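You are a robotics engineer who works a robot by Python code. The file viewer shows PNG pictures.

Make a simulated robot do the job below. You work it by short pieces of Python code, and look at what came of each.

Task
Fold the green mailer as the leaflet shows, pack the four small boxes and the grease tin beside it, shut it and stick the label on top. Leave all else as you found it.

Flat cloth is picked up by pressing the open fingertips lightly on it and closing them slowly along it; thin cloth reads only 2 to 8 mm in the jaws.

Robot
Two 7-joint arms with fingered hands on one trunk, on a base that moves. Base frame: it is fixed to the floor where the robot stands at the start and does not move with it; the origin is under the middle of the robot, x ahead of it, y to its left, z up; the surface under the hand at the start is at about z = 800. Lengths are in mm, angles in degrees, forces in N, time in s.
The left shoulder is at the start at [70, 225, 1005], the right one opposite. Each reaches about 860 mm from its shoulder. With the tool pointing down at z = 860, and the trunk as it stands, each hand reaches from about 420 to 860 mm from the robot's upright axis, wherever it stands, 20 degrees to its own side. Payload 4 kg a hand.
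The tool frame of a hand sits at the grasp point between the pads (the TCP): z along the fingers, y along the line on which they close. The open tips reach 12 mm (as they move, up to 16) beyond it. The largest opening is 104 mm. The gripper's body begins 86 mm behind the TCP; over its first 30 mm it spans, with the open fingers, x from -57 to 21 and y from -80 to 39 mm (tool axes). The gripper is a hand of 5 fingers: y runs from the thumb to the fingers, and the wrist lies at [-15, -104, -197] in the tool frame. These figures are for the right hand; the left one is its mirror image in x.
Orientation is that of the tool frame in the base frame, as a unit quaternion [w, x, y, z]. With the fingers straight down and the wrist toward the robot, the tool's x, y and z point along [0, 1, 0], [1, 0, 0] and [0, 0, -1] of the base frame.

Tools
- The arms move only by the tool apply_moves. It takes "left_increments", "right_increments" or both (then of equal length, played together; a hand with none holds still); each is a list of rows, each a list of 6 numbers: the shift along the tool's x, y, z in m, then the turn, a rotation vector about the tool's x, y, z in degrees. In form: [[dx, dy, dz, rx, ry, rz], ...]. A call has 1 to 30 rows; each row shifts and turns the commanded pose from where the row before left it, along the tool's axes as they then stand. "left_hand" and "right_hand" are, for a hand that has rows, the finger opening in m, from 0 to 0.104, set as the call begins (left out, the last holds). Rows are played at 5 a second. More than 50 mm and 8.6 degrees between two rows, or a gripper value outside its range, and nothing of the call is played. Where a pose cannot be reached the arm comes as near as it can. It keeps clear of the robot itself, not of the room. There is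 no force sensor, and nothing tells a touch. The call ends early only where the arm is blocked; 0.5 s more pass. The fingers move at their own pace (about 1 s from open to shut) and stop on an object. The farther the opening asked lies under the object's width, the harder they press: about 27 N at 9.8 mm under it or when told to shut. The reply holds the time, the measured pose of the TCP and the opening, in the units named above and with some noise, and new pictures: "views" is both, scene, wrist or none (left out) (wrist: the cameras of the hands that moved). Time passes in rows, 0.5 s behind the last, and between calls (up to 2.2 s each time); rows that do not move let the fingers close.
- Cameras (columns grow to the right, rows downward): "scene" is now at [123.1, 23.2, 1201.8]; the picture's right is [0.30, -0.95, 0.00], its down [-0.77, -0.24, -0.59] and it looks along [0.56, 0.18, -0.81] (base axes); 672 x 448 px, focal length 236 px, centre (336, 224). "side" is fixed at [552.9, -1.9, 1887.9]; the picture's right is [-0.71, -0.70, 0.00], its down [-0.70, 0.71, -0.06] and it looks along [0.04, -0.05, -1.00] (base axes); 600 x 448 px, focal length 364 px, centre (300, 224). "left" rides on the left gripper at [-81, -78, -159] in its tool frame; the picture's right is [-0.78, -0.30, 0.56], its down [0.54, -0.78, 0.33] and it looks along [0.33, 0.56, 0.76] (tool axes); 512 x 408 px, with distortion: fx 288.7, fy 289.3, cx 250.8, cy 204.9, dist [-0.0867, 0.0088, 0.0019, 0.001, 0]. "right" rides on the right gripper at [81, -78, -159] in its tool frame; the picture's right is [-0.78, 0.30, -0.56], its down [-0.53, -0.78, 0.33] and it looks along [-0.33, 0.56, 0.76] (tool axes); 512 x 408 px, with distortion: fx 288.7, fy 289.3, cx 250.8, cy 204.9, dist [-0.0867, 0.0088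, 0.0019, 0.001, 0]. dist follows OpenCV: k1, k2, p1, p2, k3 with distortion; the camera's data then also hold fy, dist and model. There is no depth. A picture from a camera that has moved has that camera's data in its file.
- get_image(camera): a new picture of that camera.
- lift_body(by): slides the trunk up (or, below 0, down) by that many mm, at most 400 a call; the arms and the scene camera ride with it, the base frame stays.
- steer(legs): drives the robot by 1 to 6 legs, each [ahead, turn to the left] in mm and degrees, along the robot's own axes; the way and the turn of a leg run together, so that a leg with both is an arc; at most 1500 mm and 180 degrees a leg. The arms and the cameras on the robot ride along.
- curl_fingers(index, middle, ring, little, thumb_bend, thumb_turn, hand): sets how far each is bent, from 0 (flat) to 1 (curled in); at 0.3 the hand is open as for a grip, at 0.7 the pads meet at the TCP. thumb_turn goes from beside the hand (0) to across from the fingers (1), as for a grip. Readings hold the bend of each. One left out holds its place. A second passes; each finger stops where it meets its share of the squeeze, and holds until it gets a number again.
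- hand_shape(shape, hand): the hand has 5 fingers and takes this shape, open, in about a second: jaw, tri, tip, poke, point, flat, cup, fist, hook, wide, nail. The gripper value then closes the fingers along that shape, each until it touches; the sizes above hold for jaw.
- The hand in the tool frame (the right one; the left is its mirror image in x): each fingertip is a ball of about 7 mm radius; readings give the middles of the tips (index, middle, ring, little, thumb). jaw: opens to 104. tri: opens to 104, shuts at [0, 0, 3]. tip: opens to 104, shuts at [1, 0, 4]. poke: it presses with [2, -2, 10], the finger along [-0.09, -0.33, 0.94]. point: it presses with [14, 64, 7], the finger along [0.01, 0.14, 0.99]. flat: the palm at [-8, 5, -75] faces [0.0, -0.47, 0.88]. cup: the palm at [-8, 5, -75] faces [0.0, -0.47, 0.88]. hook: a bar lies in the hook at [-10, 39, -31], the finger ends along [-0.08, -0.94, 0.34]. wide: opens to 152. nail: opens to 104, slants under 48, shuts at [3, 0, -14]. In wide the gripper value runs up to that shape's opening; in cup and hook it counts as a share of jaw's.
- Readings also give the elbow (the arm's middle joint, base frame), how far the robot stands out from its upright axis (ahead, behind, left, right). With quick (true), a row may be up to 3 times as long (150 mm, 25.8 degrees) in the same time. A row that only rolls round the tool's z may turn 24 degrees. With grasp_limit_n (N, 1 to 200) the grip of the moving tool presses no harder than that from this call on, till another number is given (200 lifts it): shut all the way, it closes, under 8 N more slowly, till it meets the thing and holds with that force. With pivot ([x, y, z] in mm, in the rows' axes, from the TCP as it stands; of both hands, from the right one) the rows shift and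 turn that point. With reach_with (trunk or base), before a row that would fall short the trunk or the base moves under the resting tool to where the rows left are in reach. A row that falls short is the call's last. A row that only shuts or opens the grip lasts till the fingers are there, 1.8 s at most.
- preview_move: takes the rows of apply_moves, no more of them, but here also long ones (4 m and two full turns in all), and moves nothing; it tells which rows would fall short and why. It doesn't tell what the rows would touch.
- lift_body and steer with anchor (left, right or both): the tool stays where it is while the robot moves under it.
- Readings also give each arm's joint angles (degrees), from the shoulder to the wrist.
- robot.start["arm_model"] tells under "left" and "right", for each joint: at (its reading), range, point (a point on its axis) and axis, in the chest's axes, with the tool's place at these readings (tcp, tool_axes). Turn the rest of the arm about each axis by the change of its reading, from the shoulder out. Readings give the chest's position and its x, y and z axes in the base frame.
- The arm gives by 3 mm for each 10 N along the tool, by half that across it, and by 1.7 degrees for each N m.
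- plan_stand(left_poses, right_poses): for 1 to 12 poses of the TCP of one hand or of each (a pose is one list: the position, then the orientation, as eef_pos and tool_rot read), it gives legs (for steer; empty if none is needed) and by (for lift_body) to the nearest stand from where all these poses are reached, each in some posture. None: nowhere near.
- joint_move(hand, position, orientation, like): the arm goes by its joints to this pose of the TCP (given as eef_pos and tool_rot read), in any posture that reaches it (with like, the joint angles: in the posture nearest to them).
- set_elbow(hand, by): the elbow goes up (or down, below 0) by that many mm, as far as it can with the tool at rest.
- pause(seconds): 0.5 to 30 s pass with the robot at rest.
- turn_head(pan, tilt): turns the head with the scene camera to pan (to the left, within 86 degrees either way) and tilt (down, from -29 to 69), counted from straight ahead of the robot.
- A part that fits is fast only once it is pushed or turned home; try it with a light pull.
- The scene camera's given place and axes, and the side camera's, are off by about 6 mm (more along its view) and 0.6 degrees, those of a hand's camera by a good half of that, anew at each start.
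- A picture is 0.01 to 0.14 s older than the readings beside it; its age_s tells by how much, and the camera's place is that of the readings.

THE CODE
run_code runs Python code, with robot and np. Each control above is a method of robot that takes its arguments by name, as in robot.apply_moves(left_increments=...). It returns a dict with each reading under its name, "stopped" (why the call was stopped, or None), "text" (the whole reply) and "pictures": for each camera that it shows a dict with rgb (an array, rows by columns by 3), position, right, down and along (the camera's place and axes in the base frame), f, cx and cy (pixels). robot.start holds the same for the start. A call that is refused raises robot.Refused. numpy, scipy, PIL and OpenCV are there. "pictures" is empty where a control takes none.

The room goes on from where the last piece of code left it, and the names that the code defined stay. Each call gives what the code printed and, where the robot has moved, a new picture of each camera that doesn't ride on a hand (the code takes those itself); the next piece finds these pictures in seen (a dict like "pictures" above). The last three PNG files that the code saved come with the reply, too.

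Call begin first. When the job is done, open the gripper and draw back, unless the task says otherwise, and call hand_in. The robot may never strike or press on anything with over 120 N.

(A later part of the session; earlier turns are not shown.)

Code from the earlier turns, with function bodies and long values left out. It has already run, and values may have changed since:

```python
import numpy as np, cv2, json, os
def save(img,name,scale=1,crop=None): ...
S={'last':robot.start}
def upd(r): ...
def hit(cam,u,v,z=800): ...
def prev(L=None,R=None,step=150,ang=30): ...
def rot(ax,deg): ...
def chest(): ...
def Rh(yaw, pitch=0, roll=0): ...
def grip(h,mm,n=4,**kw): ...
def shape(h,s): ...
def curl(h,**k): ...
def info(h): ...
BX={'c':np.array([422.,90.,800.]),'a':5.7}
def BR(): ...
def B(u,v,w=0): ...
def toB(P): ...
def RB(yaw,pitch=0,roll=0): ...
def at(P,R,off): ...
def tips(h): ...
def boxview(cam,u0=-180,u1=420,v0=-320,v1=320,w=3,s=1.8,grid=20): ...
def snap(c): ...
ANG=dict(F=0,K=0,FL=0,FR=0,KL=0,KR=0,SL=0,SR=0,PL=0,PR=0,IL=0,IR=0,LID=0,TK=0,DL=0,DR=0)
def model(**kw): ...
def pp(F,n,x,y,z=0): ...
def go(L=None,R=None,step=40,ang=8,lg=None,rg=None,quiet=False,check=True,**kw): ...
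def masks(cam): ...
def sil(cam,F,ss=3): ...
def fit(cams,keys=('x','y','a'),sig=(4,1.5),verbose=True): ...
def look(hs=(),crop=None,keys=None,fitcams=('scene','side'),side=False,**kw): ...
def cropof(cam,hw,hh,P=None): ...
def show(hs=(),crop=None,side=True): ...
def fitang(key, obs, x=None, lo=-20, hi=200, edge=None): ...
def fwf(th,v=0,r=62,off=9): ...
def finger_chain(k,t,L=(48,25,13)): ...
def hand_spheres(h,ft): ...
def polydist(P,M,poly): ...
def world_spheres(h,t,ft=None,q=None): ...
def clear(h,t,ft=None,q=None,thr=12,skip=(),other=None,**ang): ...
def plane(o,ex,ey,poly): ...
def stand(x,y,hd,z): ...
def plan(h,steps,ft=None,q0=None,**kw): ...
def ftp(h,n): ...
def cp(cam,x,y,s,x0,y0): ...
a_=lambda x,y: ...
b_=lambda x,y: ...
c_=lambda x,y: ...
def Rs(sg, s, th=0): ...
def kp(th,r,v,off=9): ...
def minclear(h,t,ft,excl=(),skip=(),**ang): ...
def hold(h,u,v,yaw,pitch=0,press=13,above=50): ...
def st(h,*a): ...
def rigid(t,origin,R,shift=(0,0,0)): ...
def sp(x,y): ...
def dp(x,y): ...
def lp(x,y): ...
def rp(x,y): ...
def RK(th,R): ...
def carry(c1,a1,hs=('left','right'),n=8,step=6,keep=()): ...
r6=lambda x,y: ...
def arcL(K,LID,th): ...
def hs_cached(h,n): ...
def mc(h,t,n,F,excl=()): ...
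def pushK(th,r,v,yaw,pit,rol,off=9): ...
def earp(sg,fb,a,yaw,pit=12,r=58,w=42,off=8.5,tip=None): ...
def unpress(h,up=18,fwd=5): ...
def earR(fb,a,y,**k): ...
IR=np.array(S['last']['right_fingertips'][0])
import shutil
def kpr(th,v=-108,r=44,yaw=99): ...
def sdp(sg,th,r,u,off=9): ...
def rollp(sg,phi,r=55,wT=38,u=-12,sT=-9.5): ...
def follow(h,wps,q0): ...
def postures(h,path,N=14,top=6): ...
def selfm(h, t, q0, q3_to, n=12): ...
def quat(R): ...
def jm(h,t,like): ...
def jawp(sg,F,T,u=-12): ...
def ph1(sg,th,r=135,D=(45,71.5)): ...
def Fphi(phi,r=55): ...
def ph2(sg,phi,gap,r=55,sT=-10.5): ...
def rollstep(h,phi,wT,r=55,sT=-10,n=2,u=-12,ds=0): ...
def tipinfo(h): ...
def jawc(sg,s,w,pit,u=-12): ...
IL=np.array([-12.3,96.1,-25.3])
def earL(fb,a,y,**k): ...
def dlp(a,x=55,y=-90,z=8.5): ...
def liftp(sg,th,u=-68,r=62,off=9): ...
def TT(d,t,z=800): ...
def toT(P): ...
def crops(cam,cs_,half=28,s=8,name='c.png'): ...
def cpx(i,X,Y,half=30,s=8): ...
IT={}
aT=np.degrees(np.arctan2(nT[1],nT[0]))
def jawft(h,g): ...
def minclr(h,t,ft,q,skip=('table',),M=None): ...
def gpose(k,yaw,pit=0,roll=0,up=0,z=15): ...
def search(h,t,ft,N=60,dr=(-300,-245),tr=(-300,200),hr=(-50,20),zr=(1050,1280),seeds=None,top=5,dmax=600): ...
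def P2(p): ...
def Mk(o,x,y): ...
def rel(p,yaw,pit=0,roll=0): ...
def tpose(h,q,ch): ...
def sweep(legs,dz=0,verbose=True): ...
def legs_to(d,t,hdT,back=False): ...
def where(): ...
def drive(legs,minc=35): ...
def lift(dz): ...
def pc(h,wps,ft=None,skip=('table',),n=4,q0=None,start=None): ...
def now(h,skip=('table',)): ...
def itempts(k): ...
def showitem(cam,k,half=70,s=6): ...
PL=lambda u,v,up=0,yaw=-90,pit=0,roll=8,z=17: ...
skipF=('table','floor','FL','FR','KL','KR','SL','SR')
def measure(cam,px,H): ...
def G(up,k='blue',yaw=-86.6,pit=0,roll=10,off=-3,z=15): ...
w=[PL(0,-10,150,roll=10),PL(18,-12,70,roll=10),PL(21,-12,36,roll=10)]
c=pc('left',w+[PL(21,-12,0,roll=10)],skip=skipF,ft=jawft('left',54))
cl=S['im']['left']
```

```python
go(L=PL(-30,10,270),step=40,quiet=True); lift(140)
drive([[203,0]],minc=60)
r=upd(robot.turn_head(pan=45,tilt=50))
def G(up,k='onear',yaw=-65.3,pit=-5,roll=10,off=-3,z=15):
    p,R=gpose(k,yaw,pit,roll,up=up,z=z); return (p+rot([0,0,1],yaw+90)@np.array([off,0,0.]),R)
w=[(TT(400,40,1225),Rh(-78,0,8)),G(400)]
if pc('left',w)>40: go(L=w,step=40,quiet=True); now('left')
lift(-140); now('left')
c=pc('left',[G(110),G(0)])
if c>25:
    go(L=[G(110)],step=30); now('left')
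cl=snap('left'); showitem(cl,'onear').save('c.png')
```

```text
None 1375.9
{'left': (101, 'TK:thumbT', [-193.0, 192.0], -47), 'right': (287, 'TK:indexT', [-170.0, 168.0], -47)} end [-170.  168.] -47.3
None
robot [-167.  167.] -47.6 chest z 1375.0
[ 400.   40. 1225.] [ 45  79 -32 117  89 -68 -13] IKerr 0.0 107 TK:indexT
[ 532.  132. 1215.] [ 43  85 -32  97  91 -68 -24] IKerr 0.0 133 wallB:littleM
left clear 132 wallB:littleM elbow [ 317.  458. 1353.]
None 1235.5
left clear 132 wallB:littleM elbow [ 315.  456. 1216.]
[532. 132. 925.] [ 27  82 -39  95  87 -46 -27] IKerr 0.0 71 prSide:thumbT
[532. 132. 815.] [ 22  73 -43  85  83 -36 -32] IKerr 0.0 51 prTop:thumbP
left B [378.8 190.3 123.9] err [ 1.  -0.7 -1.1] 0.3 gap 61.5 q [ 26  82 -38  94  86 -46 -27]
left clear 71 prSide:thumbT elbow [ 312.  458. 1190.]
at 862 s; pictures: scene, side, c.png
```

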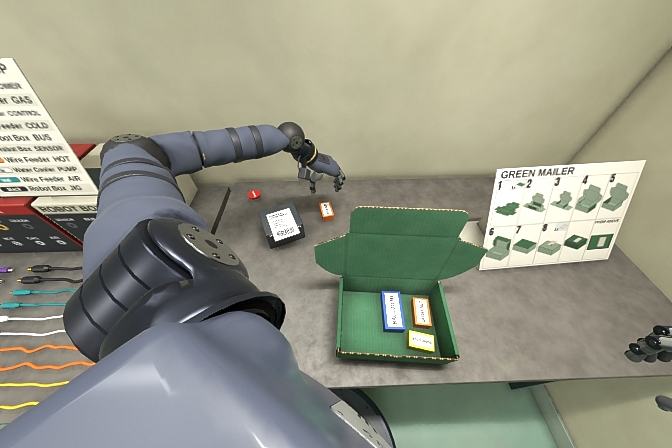

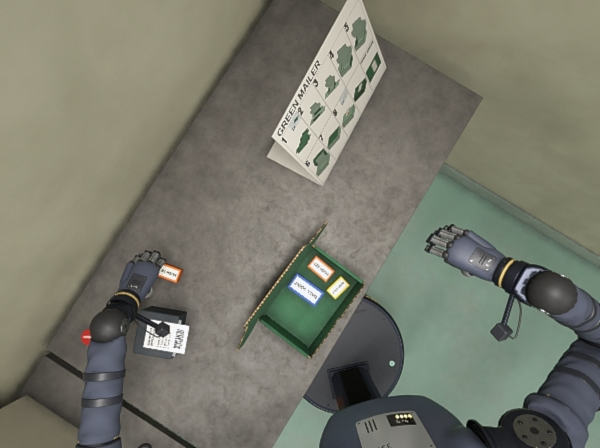

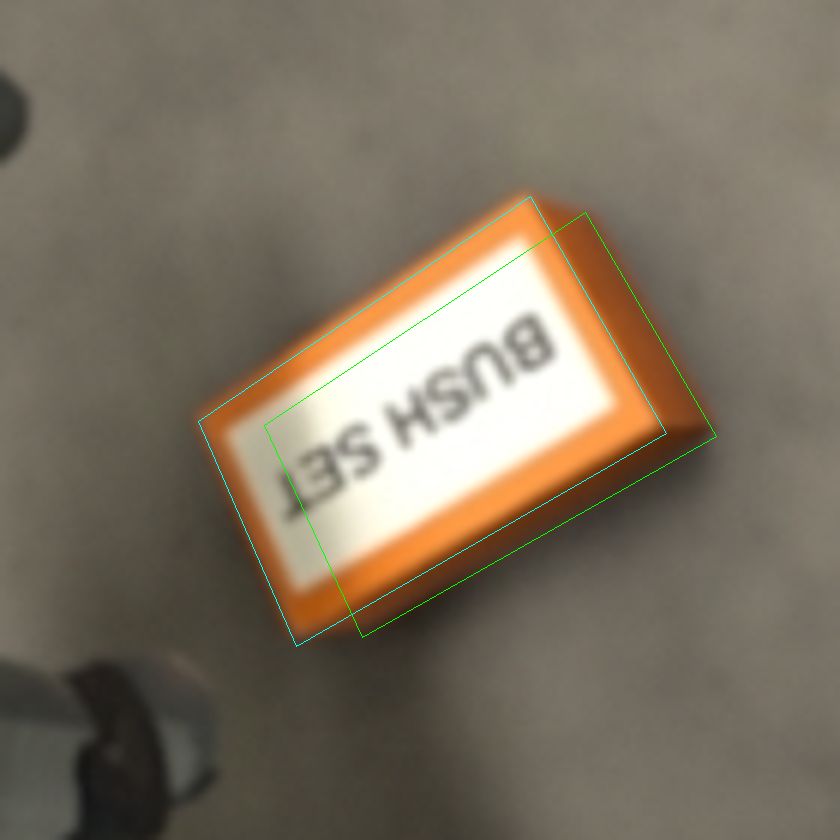

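```python
IT['onear']['c']=IT['onear']['c']+np.array([0.3,-1.0])
go(L=[G(45,off=-7)],step=25,quiet=True); go(L=G(3,off=-7),step=10); print(tips('left').round(1)[:,2])
grip('left',25,5,grasp_limit_n=14); info('left')
go(L=G(43,off=-7),step=10,quiet=True); info('left')
cl=snap('left'); save(cl['rgb'],'c.png',1.2)
assert S['last']['left_finger_gap']>30
go(L=G(270,off=-7),step=30,quiet=True); lift(140)
w=[(TT(420,80,1230),Rh(-84,-5,10))]
if pc('left',w)>50: go(L=w,step=40,quiet=True)
drive([[-200,0]],minc=60)
r=upd(robot.turn_head(pan=10,tilt=58))
kw=dict(roll=10,pit=-5)
w=[PL(-25,40,410,**kw)]
if pc('left',w)>60: go(L=w,step=40,quiet=True)
lift(-140); now('left')
w=[PL(0,54,150,**kw),PL(22,56,70,**kw),PL(26,57,40,**kw)]
c=pc('left',w+[PL(26,57,3,**kw)],skip=skipF,ft=jawft('left',45))
if c>4:
    go(L=w[:1],step=35,quiet=True); now('left'); go(L=w[1:],step=15); now('left',skipF)
info('left')
look(hs=('left',))
```

```text
left B [373.4 188.3  17. ] err [-0.7 -0.5 -1. ] 0.3 gap 61.5 q [ 20  73 -42  86  81 -36 -31]
[809.2 811.4 817.4 833.  817.1]
jaw 35.5 [0.57, 0.57, 0.58, 0.62, 0.55, 1.0] [[-5.0, 23.6, 4.2], [11.6, 24.2, 4.1], [27.0, 23.1, -0.8], [43.1, 19.9, -12.5], [-0.6, -25.8, 3.0]]
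jaw 35.2 [0.57, 0.57, 0.58, 0.62, 0.55, 1.0] [[-5.6, 23.3, 3.9], [11.6, 24.2, 4.1], [27.0, 23.1, -0.8], [43.1, 19.9, -12.5], [-0.6, -25.8, 3.0]]
None 1373.6
[ 420.   80. 1230.] [ 43  83 -28 114  95 -73 -25] IKerr 0.0 169 wallB:littleM
{'left': (148, 'TK:indexT', [-257.0, 265.0], -48), 'right': (296, 'TK:indexT', [-190.0, 192.0], -48)} end [-302.  314.] -47.6
None
robot [-303.  314.] -47.8 chest z 1375.6
[ 116.   21. 1227.] [ 66  37 -49 118  63 -94  15] IKerr 0.0 112 TK:middleT
None 1235.3
left clear 80 TK:littleT elbow [ 217.  352. 1133.]
[142.  32. 967.] [ 50  43 -53 116  52 -78   8] IKerr 0.0 50 LID:littleT
[164.  32. 887.] [ 43  43 -55 108  47 -67   3] IKerr 0.0 23 LID:littleT
[168.  33. 857.] [ 41  43 -56 105  45 -63   1] IKerr 0.0 15 IL:thumbM
[168.  33. 820.] [ 38  42 -58 101  43 -58   0] IKerr 0.0 11 IL:thumbP
left clear 46 LID:littleT elbow [ 199.  409. 1080.]
left B [24.3 58.  58.9] err [-1.7  1.   1.9] 0.1 gap 32.9 q [ 40  43 -56 106  45 -63   1]
left clear 18 K:littleT elbow [ 179.  432. 1049.]
jaw 32.9 [0.57, 0.57, 0.58, 0.62, 0.56, 1.0] [[-5.6, 23.3, 3.9], [11.3, 23.6, 3.3], [27.1, 23.3, 1.1], [43.1, 19.9, -12.5], [-1.1, -26.2, 3.3]]
at 885 s; pictures: scene, side, c.png, a.png, b.png
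```

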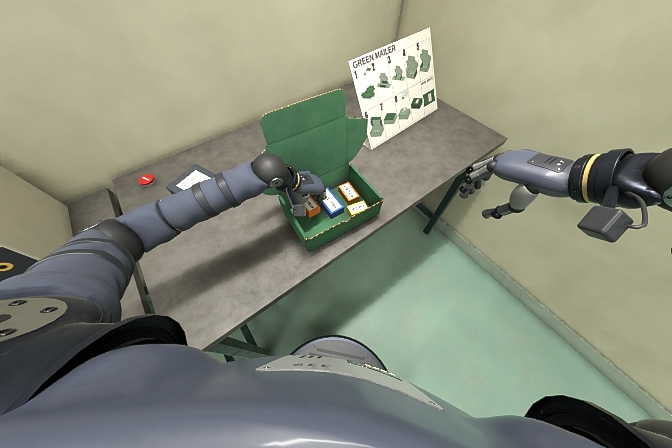

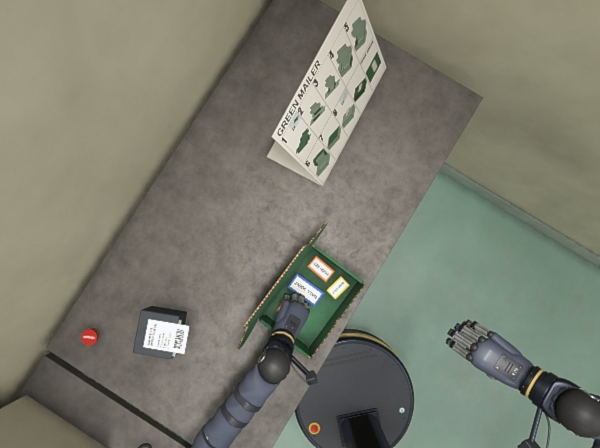

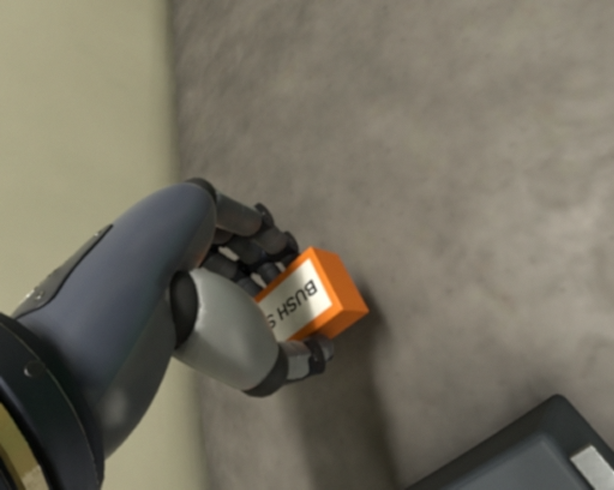

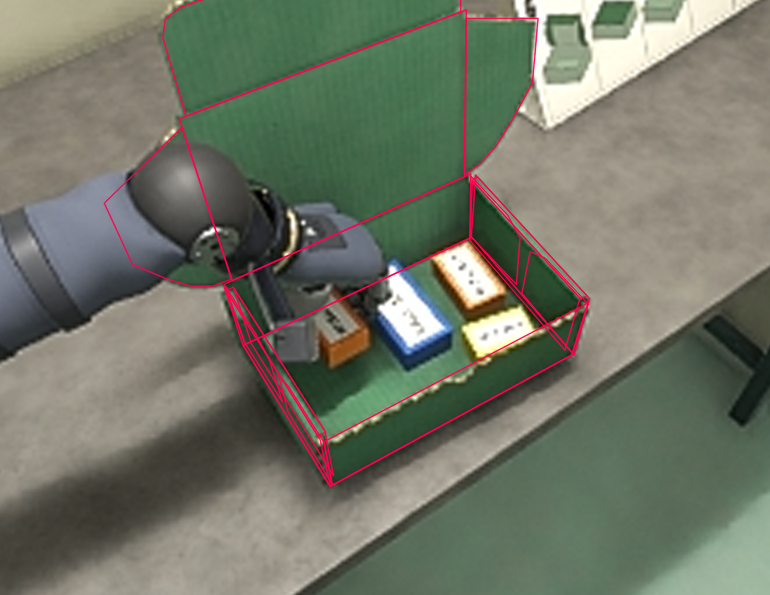

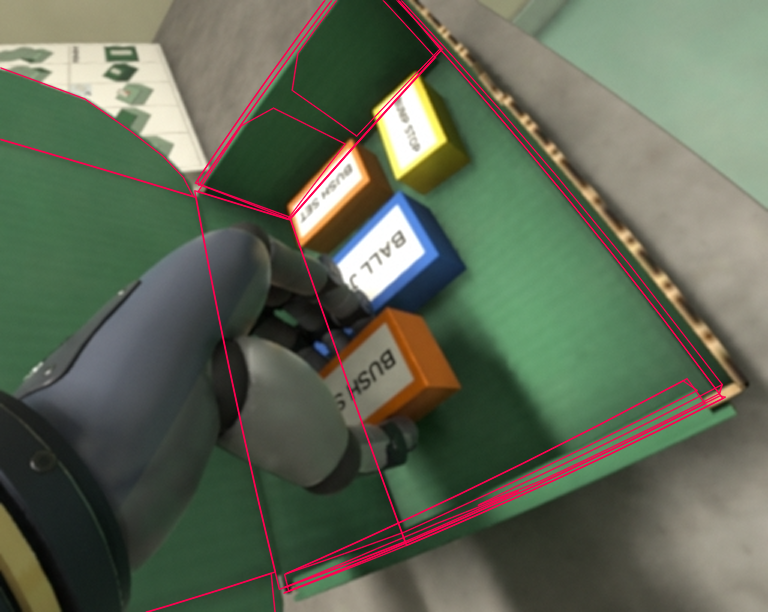

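```python
go(L=[PL(29,60,15,**kw),PL(29,60,3,**kw)],step=5); 
go(L=PL(29,62,3,**kw),lg=45,step=1.5,quiet=True); grip('left',45,2); info('left')
go(L=[PL(29,60,32,**kw),PL(5,50,95,**kw),PL(-25,20,180,roll=8)],step=20,quiet=True); now('left')
grip('left',68,2)
look(hs=('left',)); shutil.copy('b.png','a.png')
go(L=PL(-30,10,270),step=40,quiet=True); lift(140)
drive([[212,0]],minc=60)
r=upd(robot.turn_head(pan=55,tilt=50))
def G(up,k='tin',yaw=-72,pit=-3,roll=10,off=-2.5,z=15):
    p,R=gpose(k,yaw,pit,roll,up=up,z=z); return (p+rot([0,0,1],yaw+90)@np.array([off,0,0.]),R)
w=[(TT(420,120,1225),Rh(-78,0,8)),G(400)]
if pc('left',w)>28: go(L=w,step=40,quiet=True); now('left')
S['ch']=(chest()[0]-np.array([0,0,200.]),chest()[1]); pc('left',[G(110),G(0)],start=G(200)); S['ch']=None
```

```text
left B [28.3 62.3 22. ] err [-0.7  2.3  2. ] 0.3 gap 33.3 q [ 37  42 -56 102  43 -58   0]
jaw 45.8 [0.53, 0.52, 0.54, 0.58, 0.53, 1.0] [[-5.8, 30.4, 4.2], [11.4, 29.8, 4.2], [27.3, 28.4, 1.1], [43.7, 25.9, -12.1], [-0.5, -31.6, 3.1]]
left clear 76 LID:littleT elbow [ 202.  378. 1078.]
None 1373.8
{'left': (97, 'TK:thumbT', [-184.0, 183.0], -48), 'right': (287, 'TK:indexT', [-160.0, 157.0], -48)} end [-160.  157.] -47.8
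None
robot [-164.  159.] -47.5 chest z 1373.2
[ 420.  120. 1225.] [ 48 103 -45 118 110 -53 -31] IKerr 0.0 109 TK:indexT
[ 626.  409. 1215.] [ 57  96 -55  49 124 -82 -88] IKerr 0.0 44 wallB:littleT
left clear 42 wallB:littleT elbow [ 288.  485. 1398.]
[626. 409. 925.] [ 45  95 -66  49 142 -69 -99] IKerr 0.0 44 wallB:littleT
[626. 409. 815.] [  37   85  -74   38  157  -62 -113] IKerr 0.0 44 wallB:littleT
at 904 s; pictures: scene, side, b.png, a.png
```

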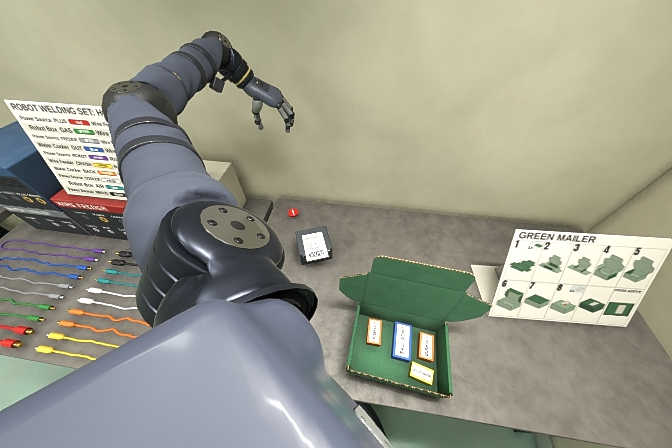

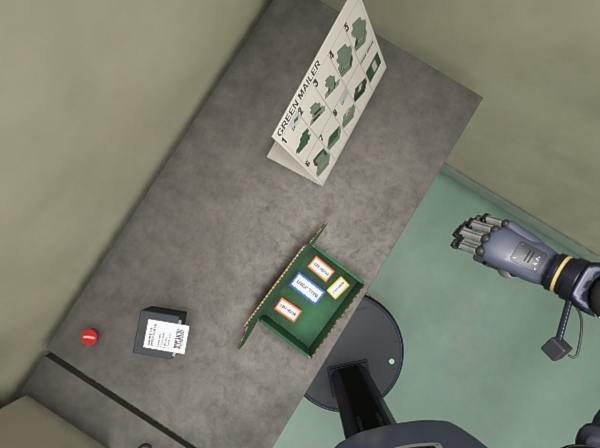

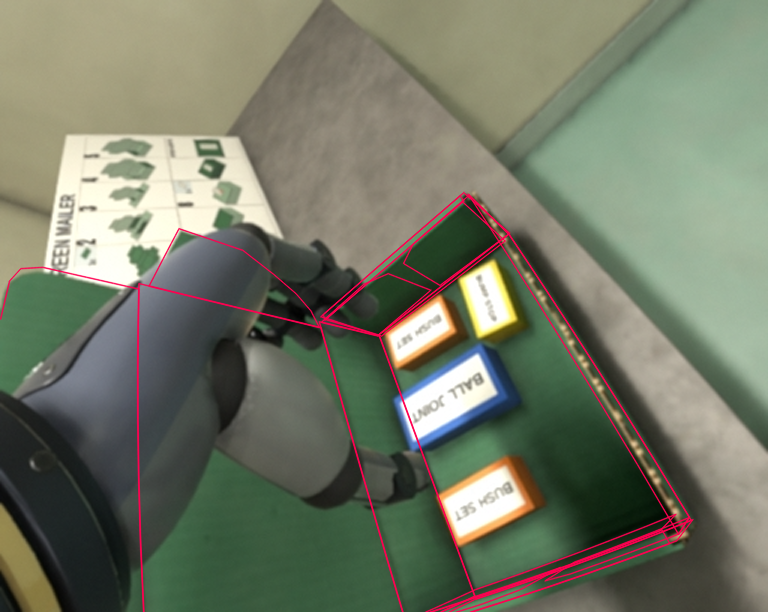

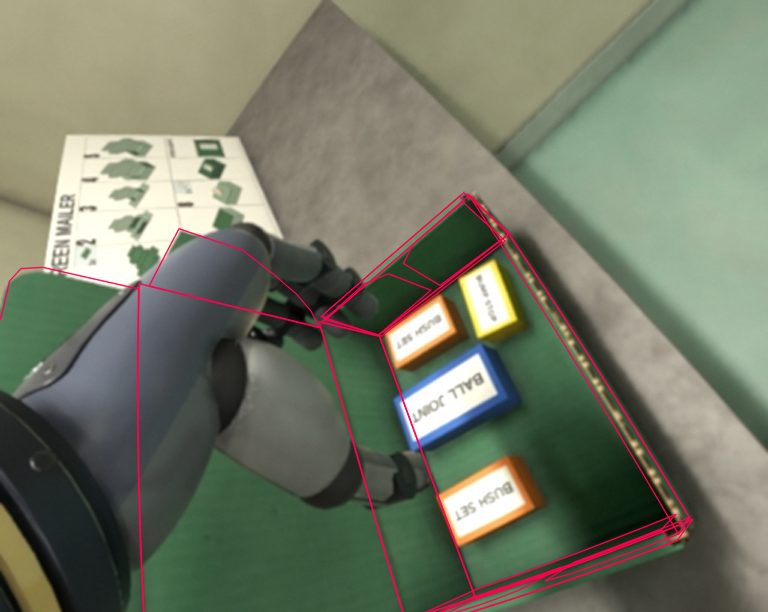

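```python
lift(-200); now('left')
G0=G
def G(up,**k): return G0(up,yaw=-64,**k)
c=pc('left',[G(90),G(0)])
if c>25:
    go(L=[G(90)],step=30); now('left')
cl=snap('left'); showitem(cl,'tin',half=50,s=8).save('c.png')
```

```text
None 1175.8
left clear 43 wallB:littleT elbow [ 288.  486. 1205.]
[626. 409. 905.] [ 43  97 -71  54 147 -58 -94] IKerr 0.0 38 wallB:littleM
[626. 409. 815.] [  38   89  -79   46  161  -53 -106] IKerr 0.0 38 wallB:littleM
left B [442.9 475.2 106.6] err [-1.6 -1.   1.6] 0.5 gap 67.8 q [ 44  97 -71  54 147 -59 -94]
left clear 40 wallB:littleM elbow [ 289.  486. 1199.]
at 908 s; pictures: scene, side, c.png
```

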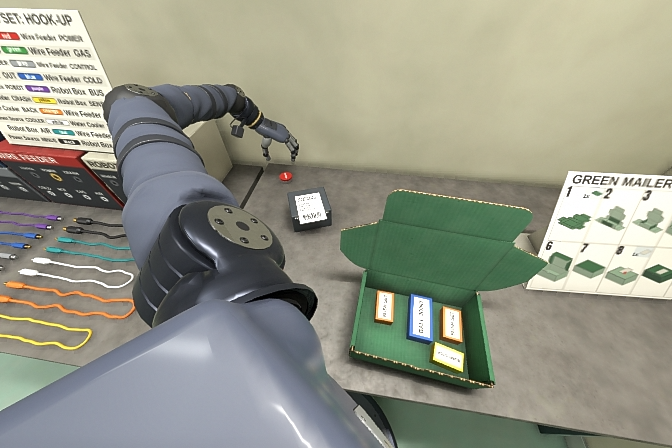

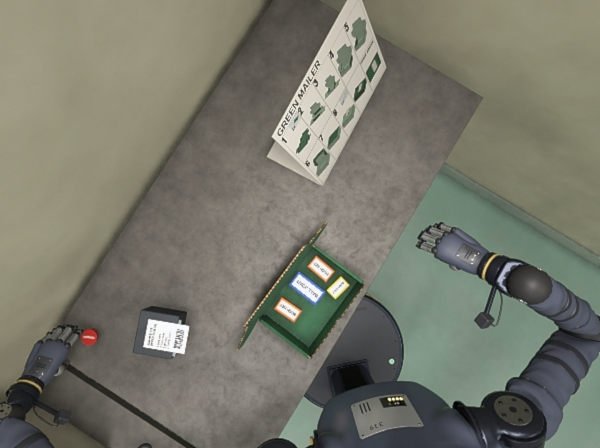

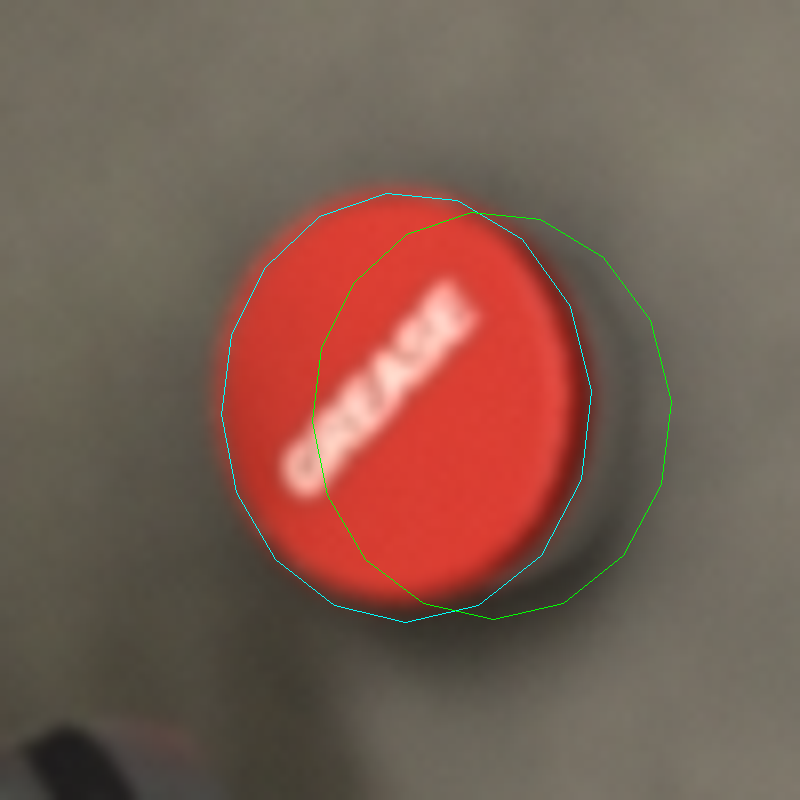

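```python
cam,x0_,y0_,s_=S['crop']; p=hit(cam,x0_+392/s_-0.5,y0_+392/s_-0.5,818); print(p,IT['tin']['c'])
IT['tin']['c']=(p[:2]*0.7+IT['tin']['c']*0.3)
def G(up,**k): return G0(up,yaw=-66,pit=0,roll=6,off=-1.5,z=13.8,**k)
r=upd(robot.set_elbow(hand='left',by=-30)); now('left')
go(L=[G(40)],step=20,quiet=True); go(L=G(0),step=8); print(tips('left').round(1)[:,2]); now('left')
grip('left',34,5,grasp_limit_n=12); info('left')
go(L=G(35),step=8,quiet=True); info('left')
cl=snap('left'); save(cl['rgb'],'c.png',1.5)
```

```text
[805.67 610.39 818.  ] [804.03 611.9 ]
left clear 39 wallB:littleM elbow [ 281.  495. 1174.]
left B [445.4 476.4  13.9] err [-1.   1.   0.1] 0.2 gap 67.8 q [  49   82  -90   31  165  -66 -110]
[809.4 811.7 815.8 831.2 810.9]
left clear 37 wallB:littleM elbow [ 325.  441. 1129.]
jaw 35.3 [0.56, 0.56, 0.61, 0.61, 0.56, 1.0] [[-5.8, 24.8, 4.3], [11.1, 26.2, 3.5], [27.6, 19.4, 0.3], [42.3, 21.4, -12.0], [-0.2, -27.2, 3.3]]
jaw 35.3 [0.56, 0.56, 0.61, 0.61, 0.55, 1.0] [[-5.8, 24.8, 4.3], [11.1, 26.2, 3.5], [27.6, 19.4, 0.3], [42.3, 21.4, -12.0], [-0.1, -27.8, 2.9]]
at 917 s; pictures: scene, side, c.png
```

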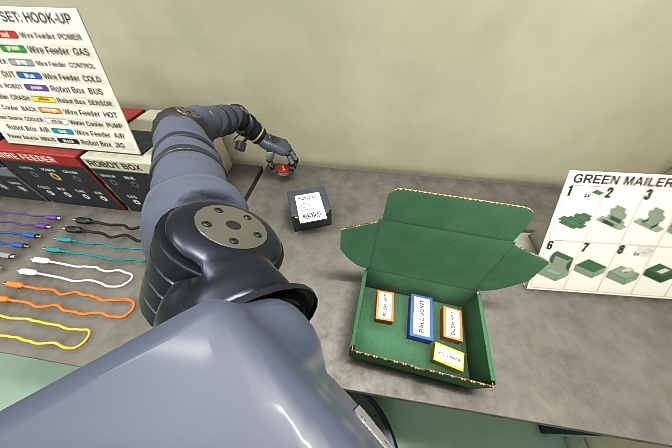

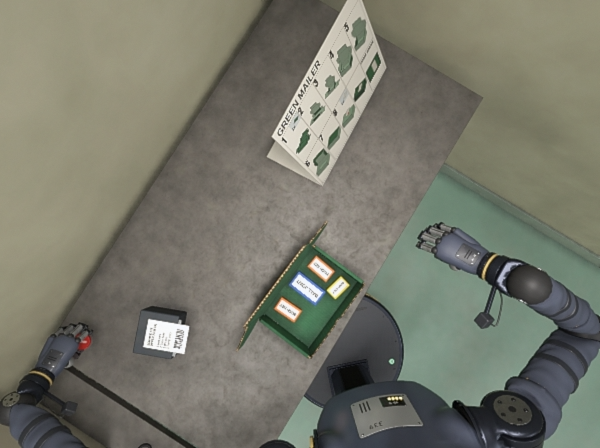

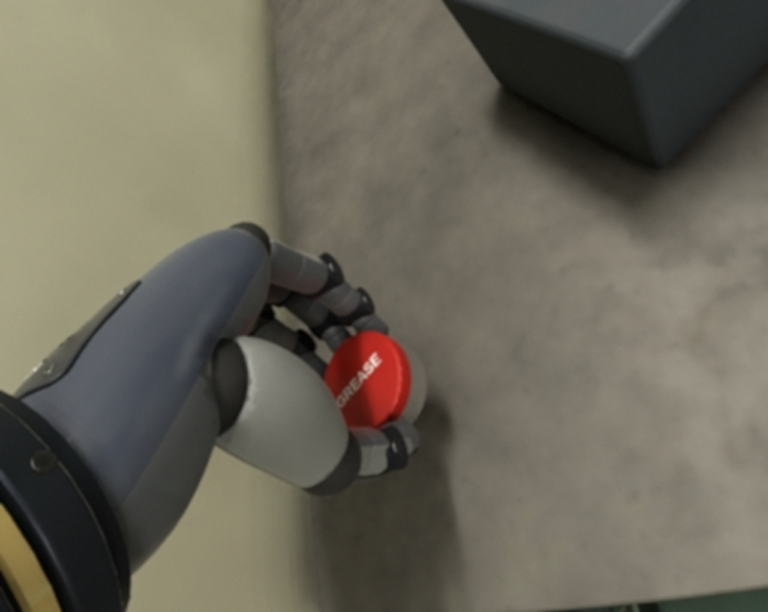

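```python
go(L=G(120),step=20,quiet=True); now('left'); go(L=G(210),step=25,quiet=True); lift(200)
w=[(TT(420,120,1230),Rh(-84,0,6))]
if pc('left',w)>30: go(L=w,step=35,quiet=True)
info('left')
drive([[-205,0]],minc=60)
r=upd(robot.turn_head(pan=10,tilt=58))
kw=dict(roll=6,pit=0,z=15.8)
w=[PL(-30,40,410,**kw)]
if pc('left',w)>60: go(L=w,step=35,quiet=True)
lift(-140); now('left')
kw['yaw']=-100
w=[PL(-35,50,150,**kw),PL(-37,55,70,**kw),PL(-37,57,36,**kw)]
c=pc('left',w+[PL(-37,57,0,**kw)],skip=skipF,ft=jawft('left',46))
if c>3:
    go(L=w[:1],step=35,quiet=True); now('left'); go(L=w[1:],step=15); now('left',skipF)
info('left')
look(hs=('left',))
```

```text
left clear 37 wallB:littleP elbow [ 295.  481. 1180.]
None 1373.2
[ 420.  120. 1230.] [ 70  97 -62 114 112 -63 -37] IKerr 0.0 93 wallB:littleP
jaw 36.2 [0.56, 0.56, 0.61, 0.61, 0.55, 1.0] [[-5.8, 24.8, 4.3], [11.1, 26.2, 3.5], [27.6, 19.4, 0.3], [42.3, 21.4, -12.0], [-0.2, -27.2, 2.8]]
{'left': (165, 'TK:indexT', [-234.0, 235.0], -47), 'right': (295, 'TK:indexT', [-188.0, 184.0], -47)} end [-303.  310.] -47.5
None
robot [-303.  309.] -47.7 chest z 1375.0
[ 111.   21. 1226.] [ 77  47 -65 121  71 -75  21] IKerr 0.0 120 TK:middleT
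None 1234.9
left clear 85 TK:littleT elbow [ 240.  390. 1182.]
[107.  32. 966.] [ 61  51 -69 120  63 -60   6] IKerr 0.0 81 PL:thumbT
[106.  37. 886.] [ 52  50 -73 115  54 -52   5] IKerr 0.0 21 IL:thumbM
[106.  39. 852.] [ 49  49 -75 112  51 -48   4] IKerr 0.0 11 IL:thumbM
[106.  39. 816.] [ 46  48 -76 108  49 -44   3] IKerr 0.0 4 IL:thumbP
left clear 82 IL:thumbT elbow [ 226.  428. 1128.]
left B [-38.5  57.5  51.8] err [-1.5  0.5  0. ] 0.3 gap 35.7 q [ 49  50 -74 113  51 -48   5]
left clear 12 IL:thumbM elbow [ 208.  438. 1088.]
jaw 35.7 [0.57, 0.56, 0.61, 0.61, 0.55, 1.0] [[-5.8, 24.7, 3.7], [11.4, 24.9, 4.5], [27.6, 19.4, 0.3], [42.3, 21.4, -12.0], [-1.2, -28.3, 3.3]]
at 938 s; pictures: scene, side, a.png, b.png
```

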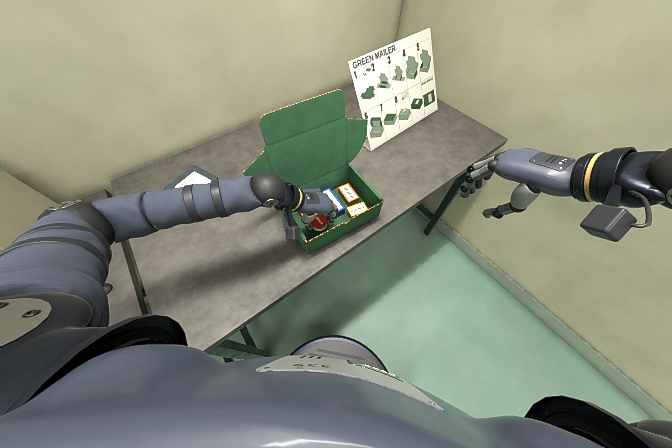

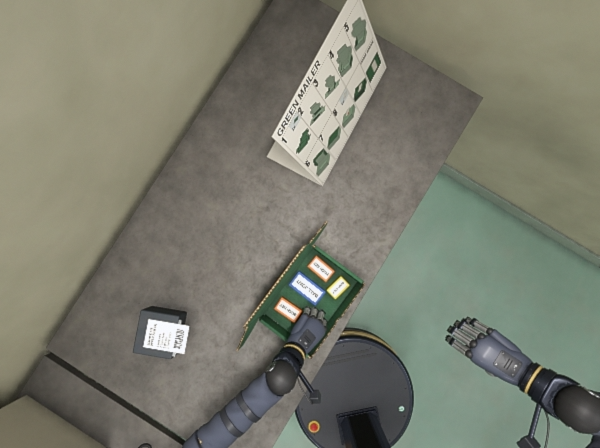

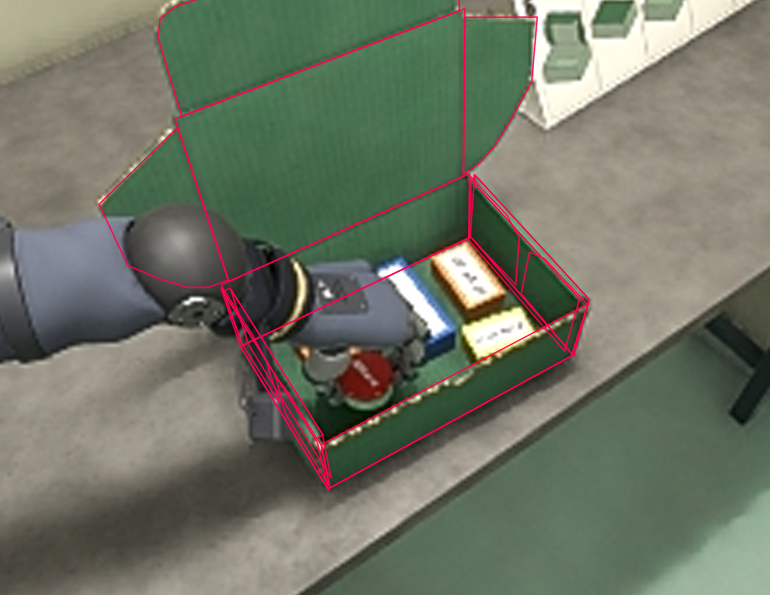

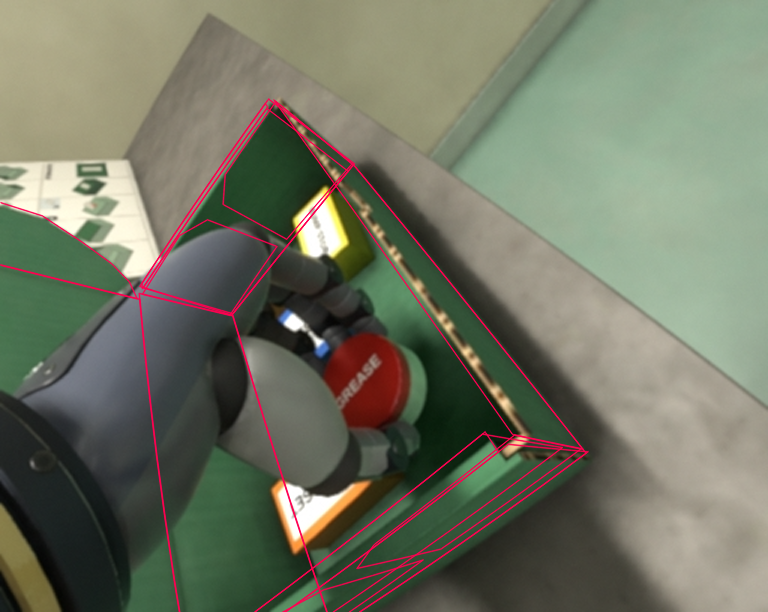

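```python
go(L=[PL(-37,57,14,**kw),PL(-37,57,0.5,**kw)],step=5); st('left')
grip('left',48,3); info('left')
go(L=[PL(-37,55,32,**kw),PL(-35,40,95,**kw),PL(-30,10,180,roll=8)],step=18,quiet=True); now('left')
look(hs=('left',))
cl=S['im']['left']; save(boxview(cl,u0=-110,u1=110,v0=-150,v1=150,w=27,s=3.5,grid=20),'c.png')
```

```text
left B [-37.8  56.4  17.1] err [-0.8 -0.6  0.8] 0.4 gap 35.4 q [ 46  48 -76 108  48 -44   4]
[-0.8 -0.6  0.8] 0.4 [[-48.1, 32.7, 12.5], [-34.3, 83.3, 13.1]] [-1.5, -27.1, 3.8]
jaw 46.7 [0.52, 0.51, 0.5, 0.51, 0.52, 1.0] [[-6.1, 31.5, 4.3], [11.0, 31.1, 3.2], [27.0, 32.5, 1.6], [43.0, 34.1, -12.0], [0.0, -32.0, 2.7]]
left clear 81 LID:littleT elbow [ 225.  381. 1131.]
at 944 s; pictures: scene, side, a.png, b.png, c.png
```

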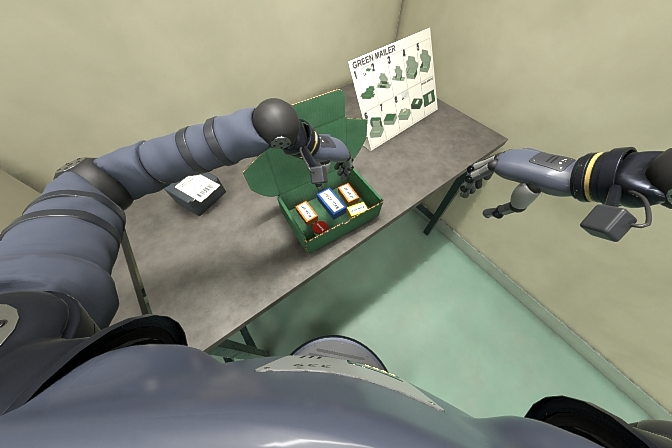

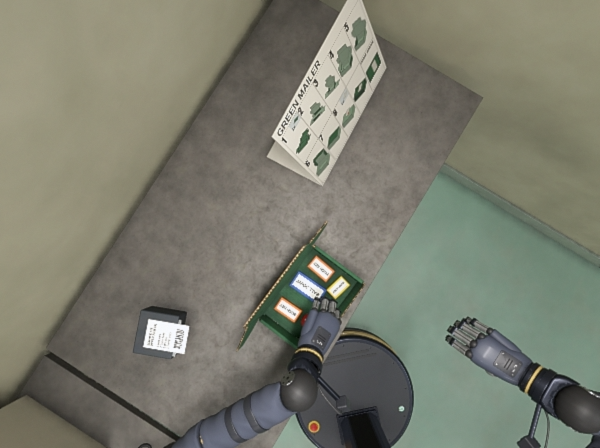

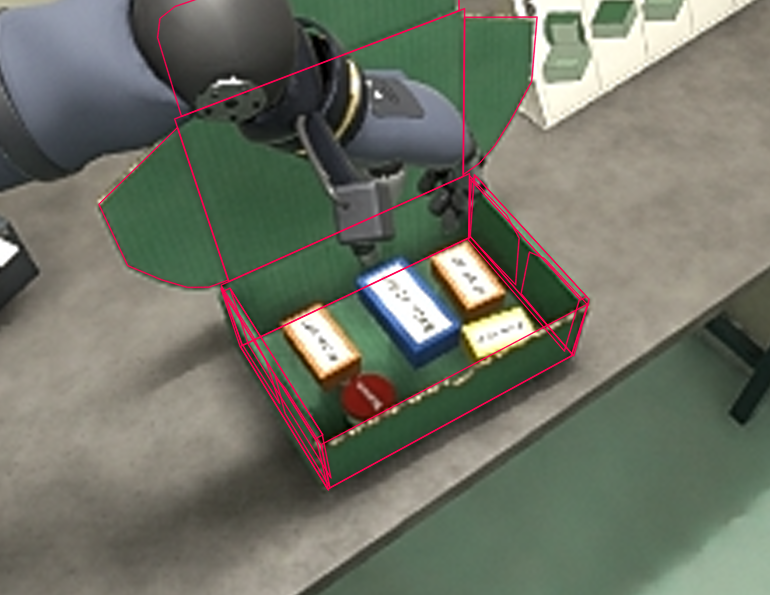

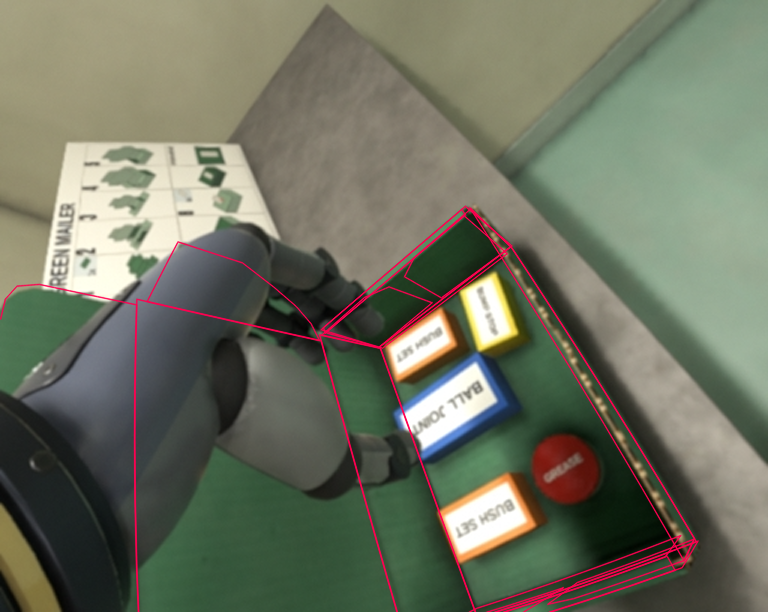

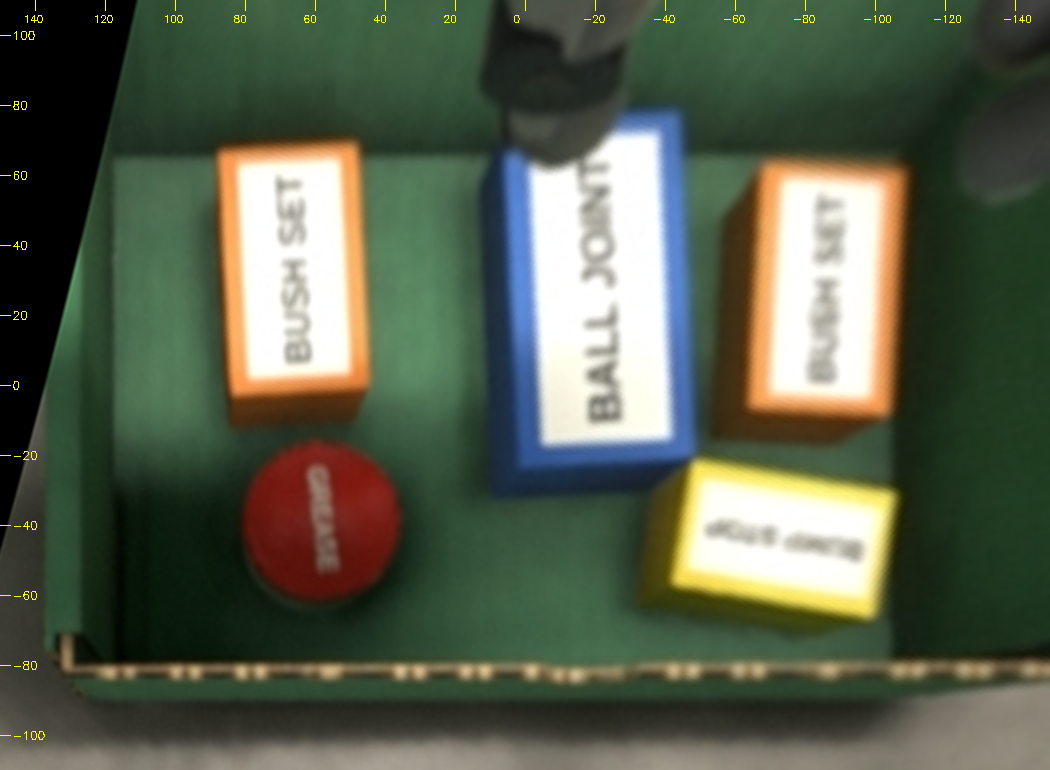

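```python
go(L=PL(-30,10,275),step=40,quiet=True); lift(140)
print(toT(B(-445,0,0)), BX['a']-aT)
d_,t_,_=toT(B(-445,0,0))
L=legs_to(d_,t_,BX['a']-aT); print(L)
drive(L,minc=60)
r=upd(robot.turn_head(pan=0,tilt=55))
```

```text
None 1372.3
[-305.94   22.24  800.  ] -5.617590161554163
[[0, -42.91897373088631], [286.61673727535174, 0], [0, 84.95672453223955]]
{'left': (104, 'TK:indexT', [-306.0, 22.0], -11), 'right': (168, 'TK:middleT', [-306.0, 22.0], -6)} end [-306.   22.] -5.6
None
robot [-302.   20.] -4.9 chest z 1372.6
at 956 s; pictures: scene, side
```

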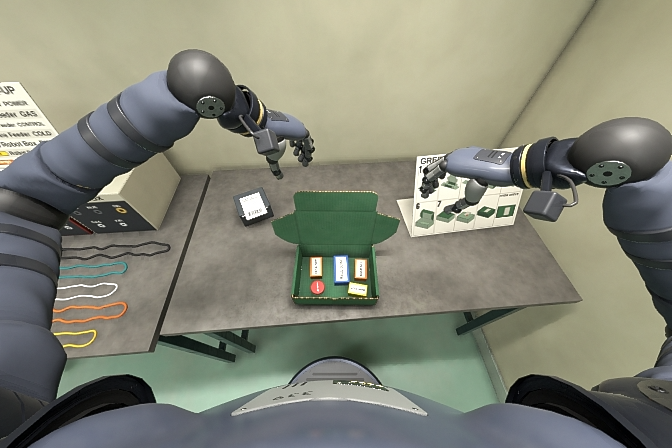

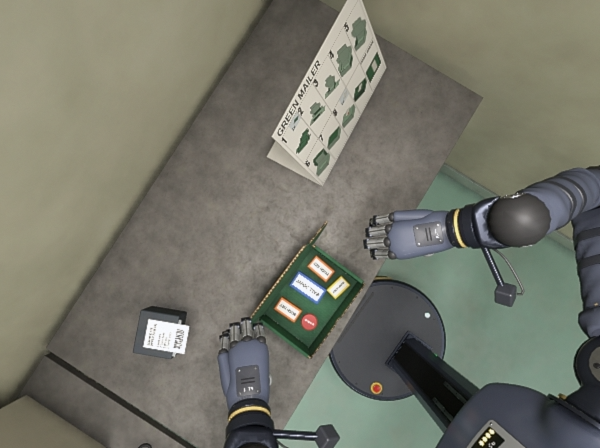

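```python
go(L=(B(-40,250,420),RB(-60,15)),R=(B(-40,-250,420),RB(60,15)),step=40,quiet=True)
for h in ('left','right'):
    grip(h,40,1,grasp_limit_n=200); shape(h,'point'); curl(h,index=0,thumb_bend=1,thumb_turn=1); info(h)
lift(-170)
look(keys=('x','y','a','K','LID','TK','DL','DR'))
M=model()
for k in ('LID','TK','DR'): print(k,(BR().T@M[k][0][:3,:3]).round(2).tolist(),toB(M[k][0][:3,3]).round(1),M[k][1])
```

```text
fingers 39.7 [0.07, 1.0, 0.99, 1.0, 1.0, 0.93] [[-11.1, 87.9, -15.0], [9.8, -6.9, -58.9], [25.1, -9.9, -62.2], [36.7, -10.2, -67.3], [-12.6, 36.5, -34.0]]
fingers 45.0 [0.01, 1.0, 1.0, 0.99, 1.0, 0.92] [[10.5, 95.5, -22.9], [-9.2, -6.6, -56.8], [-25.2, -8.9, -63.0], [-36.6, -9.3, -65.2], [12.3, 35.6, -34.8]]
None 1204.3
fit {'x': 426.0, 'y': 78.7, 'a': 7.9, 'K': 87.0, 'LID': -0.1, 'TK': -2.9, 'DL': 8.9, 'DR': -0.2}
LID [[0.05, -0.0, -1.0], [0.0, 1.0, -0.0], [1.0, 0.0, 0.05]] [88.8 -0.  82.4] [(0, -118), (163, -118), (163, 118), (0, 118)]
TK [[0.1, -0.0, -0.99], [0.0, 1.0, -0.0], [0.99, 0.0, 0.1]] [ 97.5  -0.  245.2] [(0, -113), (58, -112), (69, -107), (73, -96), (73, 96), (69, 107), (58, 112), (0, 113)]
DR [[0.0, 0.05, -1.0], [-1.0, 0.0, -0.0], [-0.0, 1.0, 0.05]] [  88.8 -118.    82.4] [(0, 2), (18, 7), (35, 20), (52, 42), (71, 72), (71, 132), (0, 156)]
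at 970 s; pictures: scene, side, a.png
```

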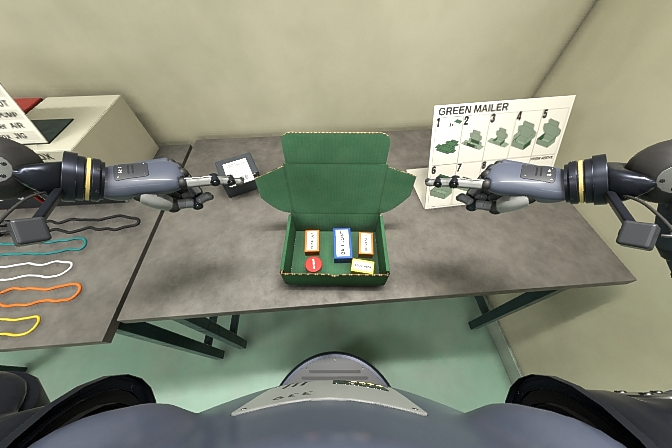

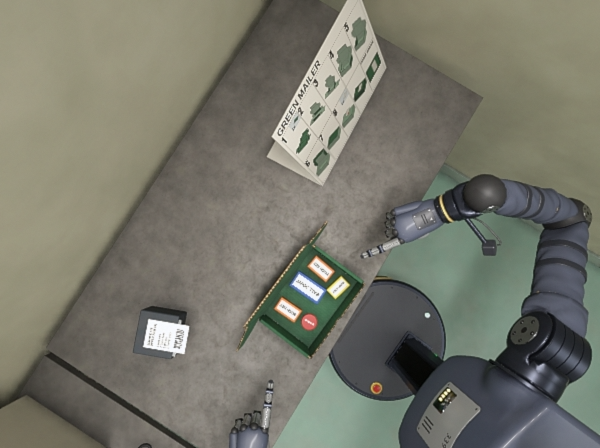

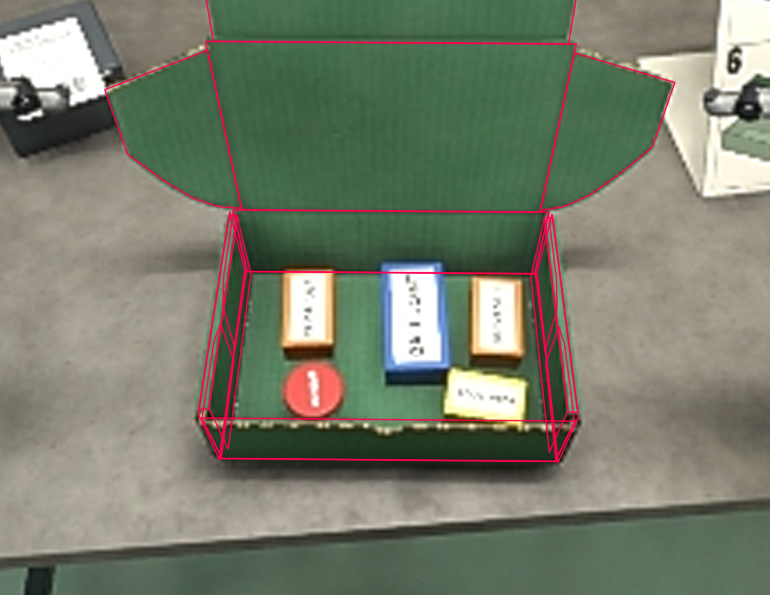

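```python
curl('left',index=0); curl('right',index=0); info('left'); info('right')
ANG['TK']=-2
def lidp(x,v,z,**a): return pp(model(**a),'LID',x,v,z)
def tkp(tau,r=58,v=-15,z=-8.5,**a): return pp(model(TK=tau,**a),'TK',r,v,z)
RL=RB(-42,52)
apL=[at(B(-20,90,205),RB(-48,40),IL),at(lidp(118,2,35),RL,IL),at(lidp(118,2,8.5,LID=2),RL,IL)]
taus=(-14,0,15,30,50,70,90,103,112)
def tR(tau): return at(tkp(tau,LID=2),RB(80,2),IR)
apR=[at(B(40,-120,375),RB(75,5),IR),at(B(128,-20,350),RB(80,2),IR)]
ftl=ftp('left','index'); ftr=ftp('right','index')
plan('left',[(t,{}) for t in apL]+[(apL[-1],{'TK':112,'LID':2})],ft=ftl,thr=20)
plan('right',[(t,{}) for t in apR]+[(tR(t),{'TK':max(t,-2),'LID':2}) for t in taus],ft=ftr,other=world_spheres('left',apL[-1],ftl),thr=20)
_=prev(R=apR+[tR(t) for t in taus]); _=prev(L=apL)
```

```text
fingers 45.2 [0.0, 1.0, 0.99, 1.0, 1.0, 0.93] [[-11.3, 96.1, -25.4], [9.8, -6.9, -58.9], [25.1, -9.9, -62.2], [36.7, -10.2, -67.3], [-12.6, 36.5, -34.0]]
fingers 45.5 [0.0, 1.0, 1.0, 0.99, 1.0, 0.93] [[12.5, 95.3, -24.2], [-9.2, -6.6, -56.8], [-25.2, -8.9, -63.0], [-36.6, -9.3, -65.2], [10.8, 35.9, -32.8]]
[-49 141 124] [ 25  79 -70 134 107  15 -54]  
[ 39  37 111] [ 31  51 -74 119 116  26 -70]  
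[ 61  37 109] [ 33  49 -73 115 116  23 -68]  LID:indexT+3,indexM+12
[ 61  37 109] [ 33  49 -73 115 116  23 -68]  LID:indexT-1,indexM+8,littleP+18
[  28 -214  341] [  59   48  -20  108  100 -100  -21]  
[ 124 -116  321] [ 70  28 -35  86  87 -98 -30]  
[ 111 -111  270] [ 63  30 -36  92  85 -94 -30]  TK:thumbM-9,thumbT-6,indexM+9
[  97 -111  274] [ 62  31 -35  95  86 -95 -28]  TK:thumbT-9,thumbM-3,indexM-2
[  82 -111  275] [ 61  32 -35  99  86 -95 -25]  TK:thumbT-9,thumbM-5,indexT+0
[  67 -111  271] [ 59  33 -34 103  87 -94 -24]  TK:thumbT-9,thumbM-8,indexT+0
[  49 -111  261] [ 57  35 -34 107  87 -93 -22]  TK:thumbM-8,thumbT-7,indexT+0
[  36 -111  245] [ 53  36 -34 111  86 -92 -21]  TK:thumbT-3,thumbM-2,indexT+0
[  29 -111  226] [ 50  37 -34 112  84 -90 -22]  TK:indexT+0,thumbT+0,thumbM+3
[  29 -111  213] [ 48  38 -34 113  83 -89 -23]  LID:littleP+17,littleM+18 TK:indexT+0,thumbT+2,ringP+3
[  30 -111  204] [ 47  38 -35 112  83 -88 -24]  LID:littleP+13,littleM+14 TK:ringP-1,ringM-1,indexT+0 DR:littleP+15,littleM+16
every row is in reach
right fingertips at the last pose, as now bent (base frame): [[462.0, 69.0, 1030.0], [480.0, -36.0, 1060.0], [495.0, -39.0, 1066.0], [507.0, -40.0, 1068.0], [461.0, 8.0, 1038.0]]
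every row is in reach
left fingertips at the last pose, as now bent (base frame): [[507.0, 92.0, 999.0], [445.0, 161.0, 939.0], [449.0, 176.0, 939.0], [453.0, 188.0, 942.0], [471.0, 117.0, 959.0]]
at 972 s; pictures: scene, side
```

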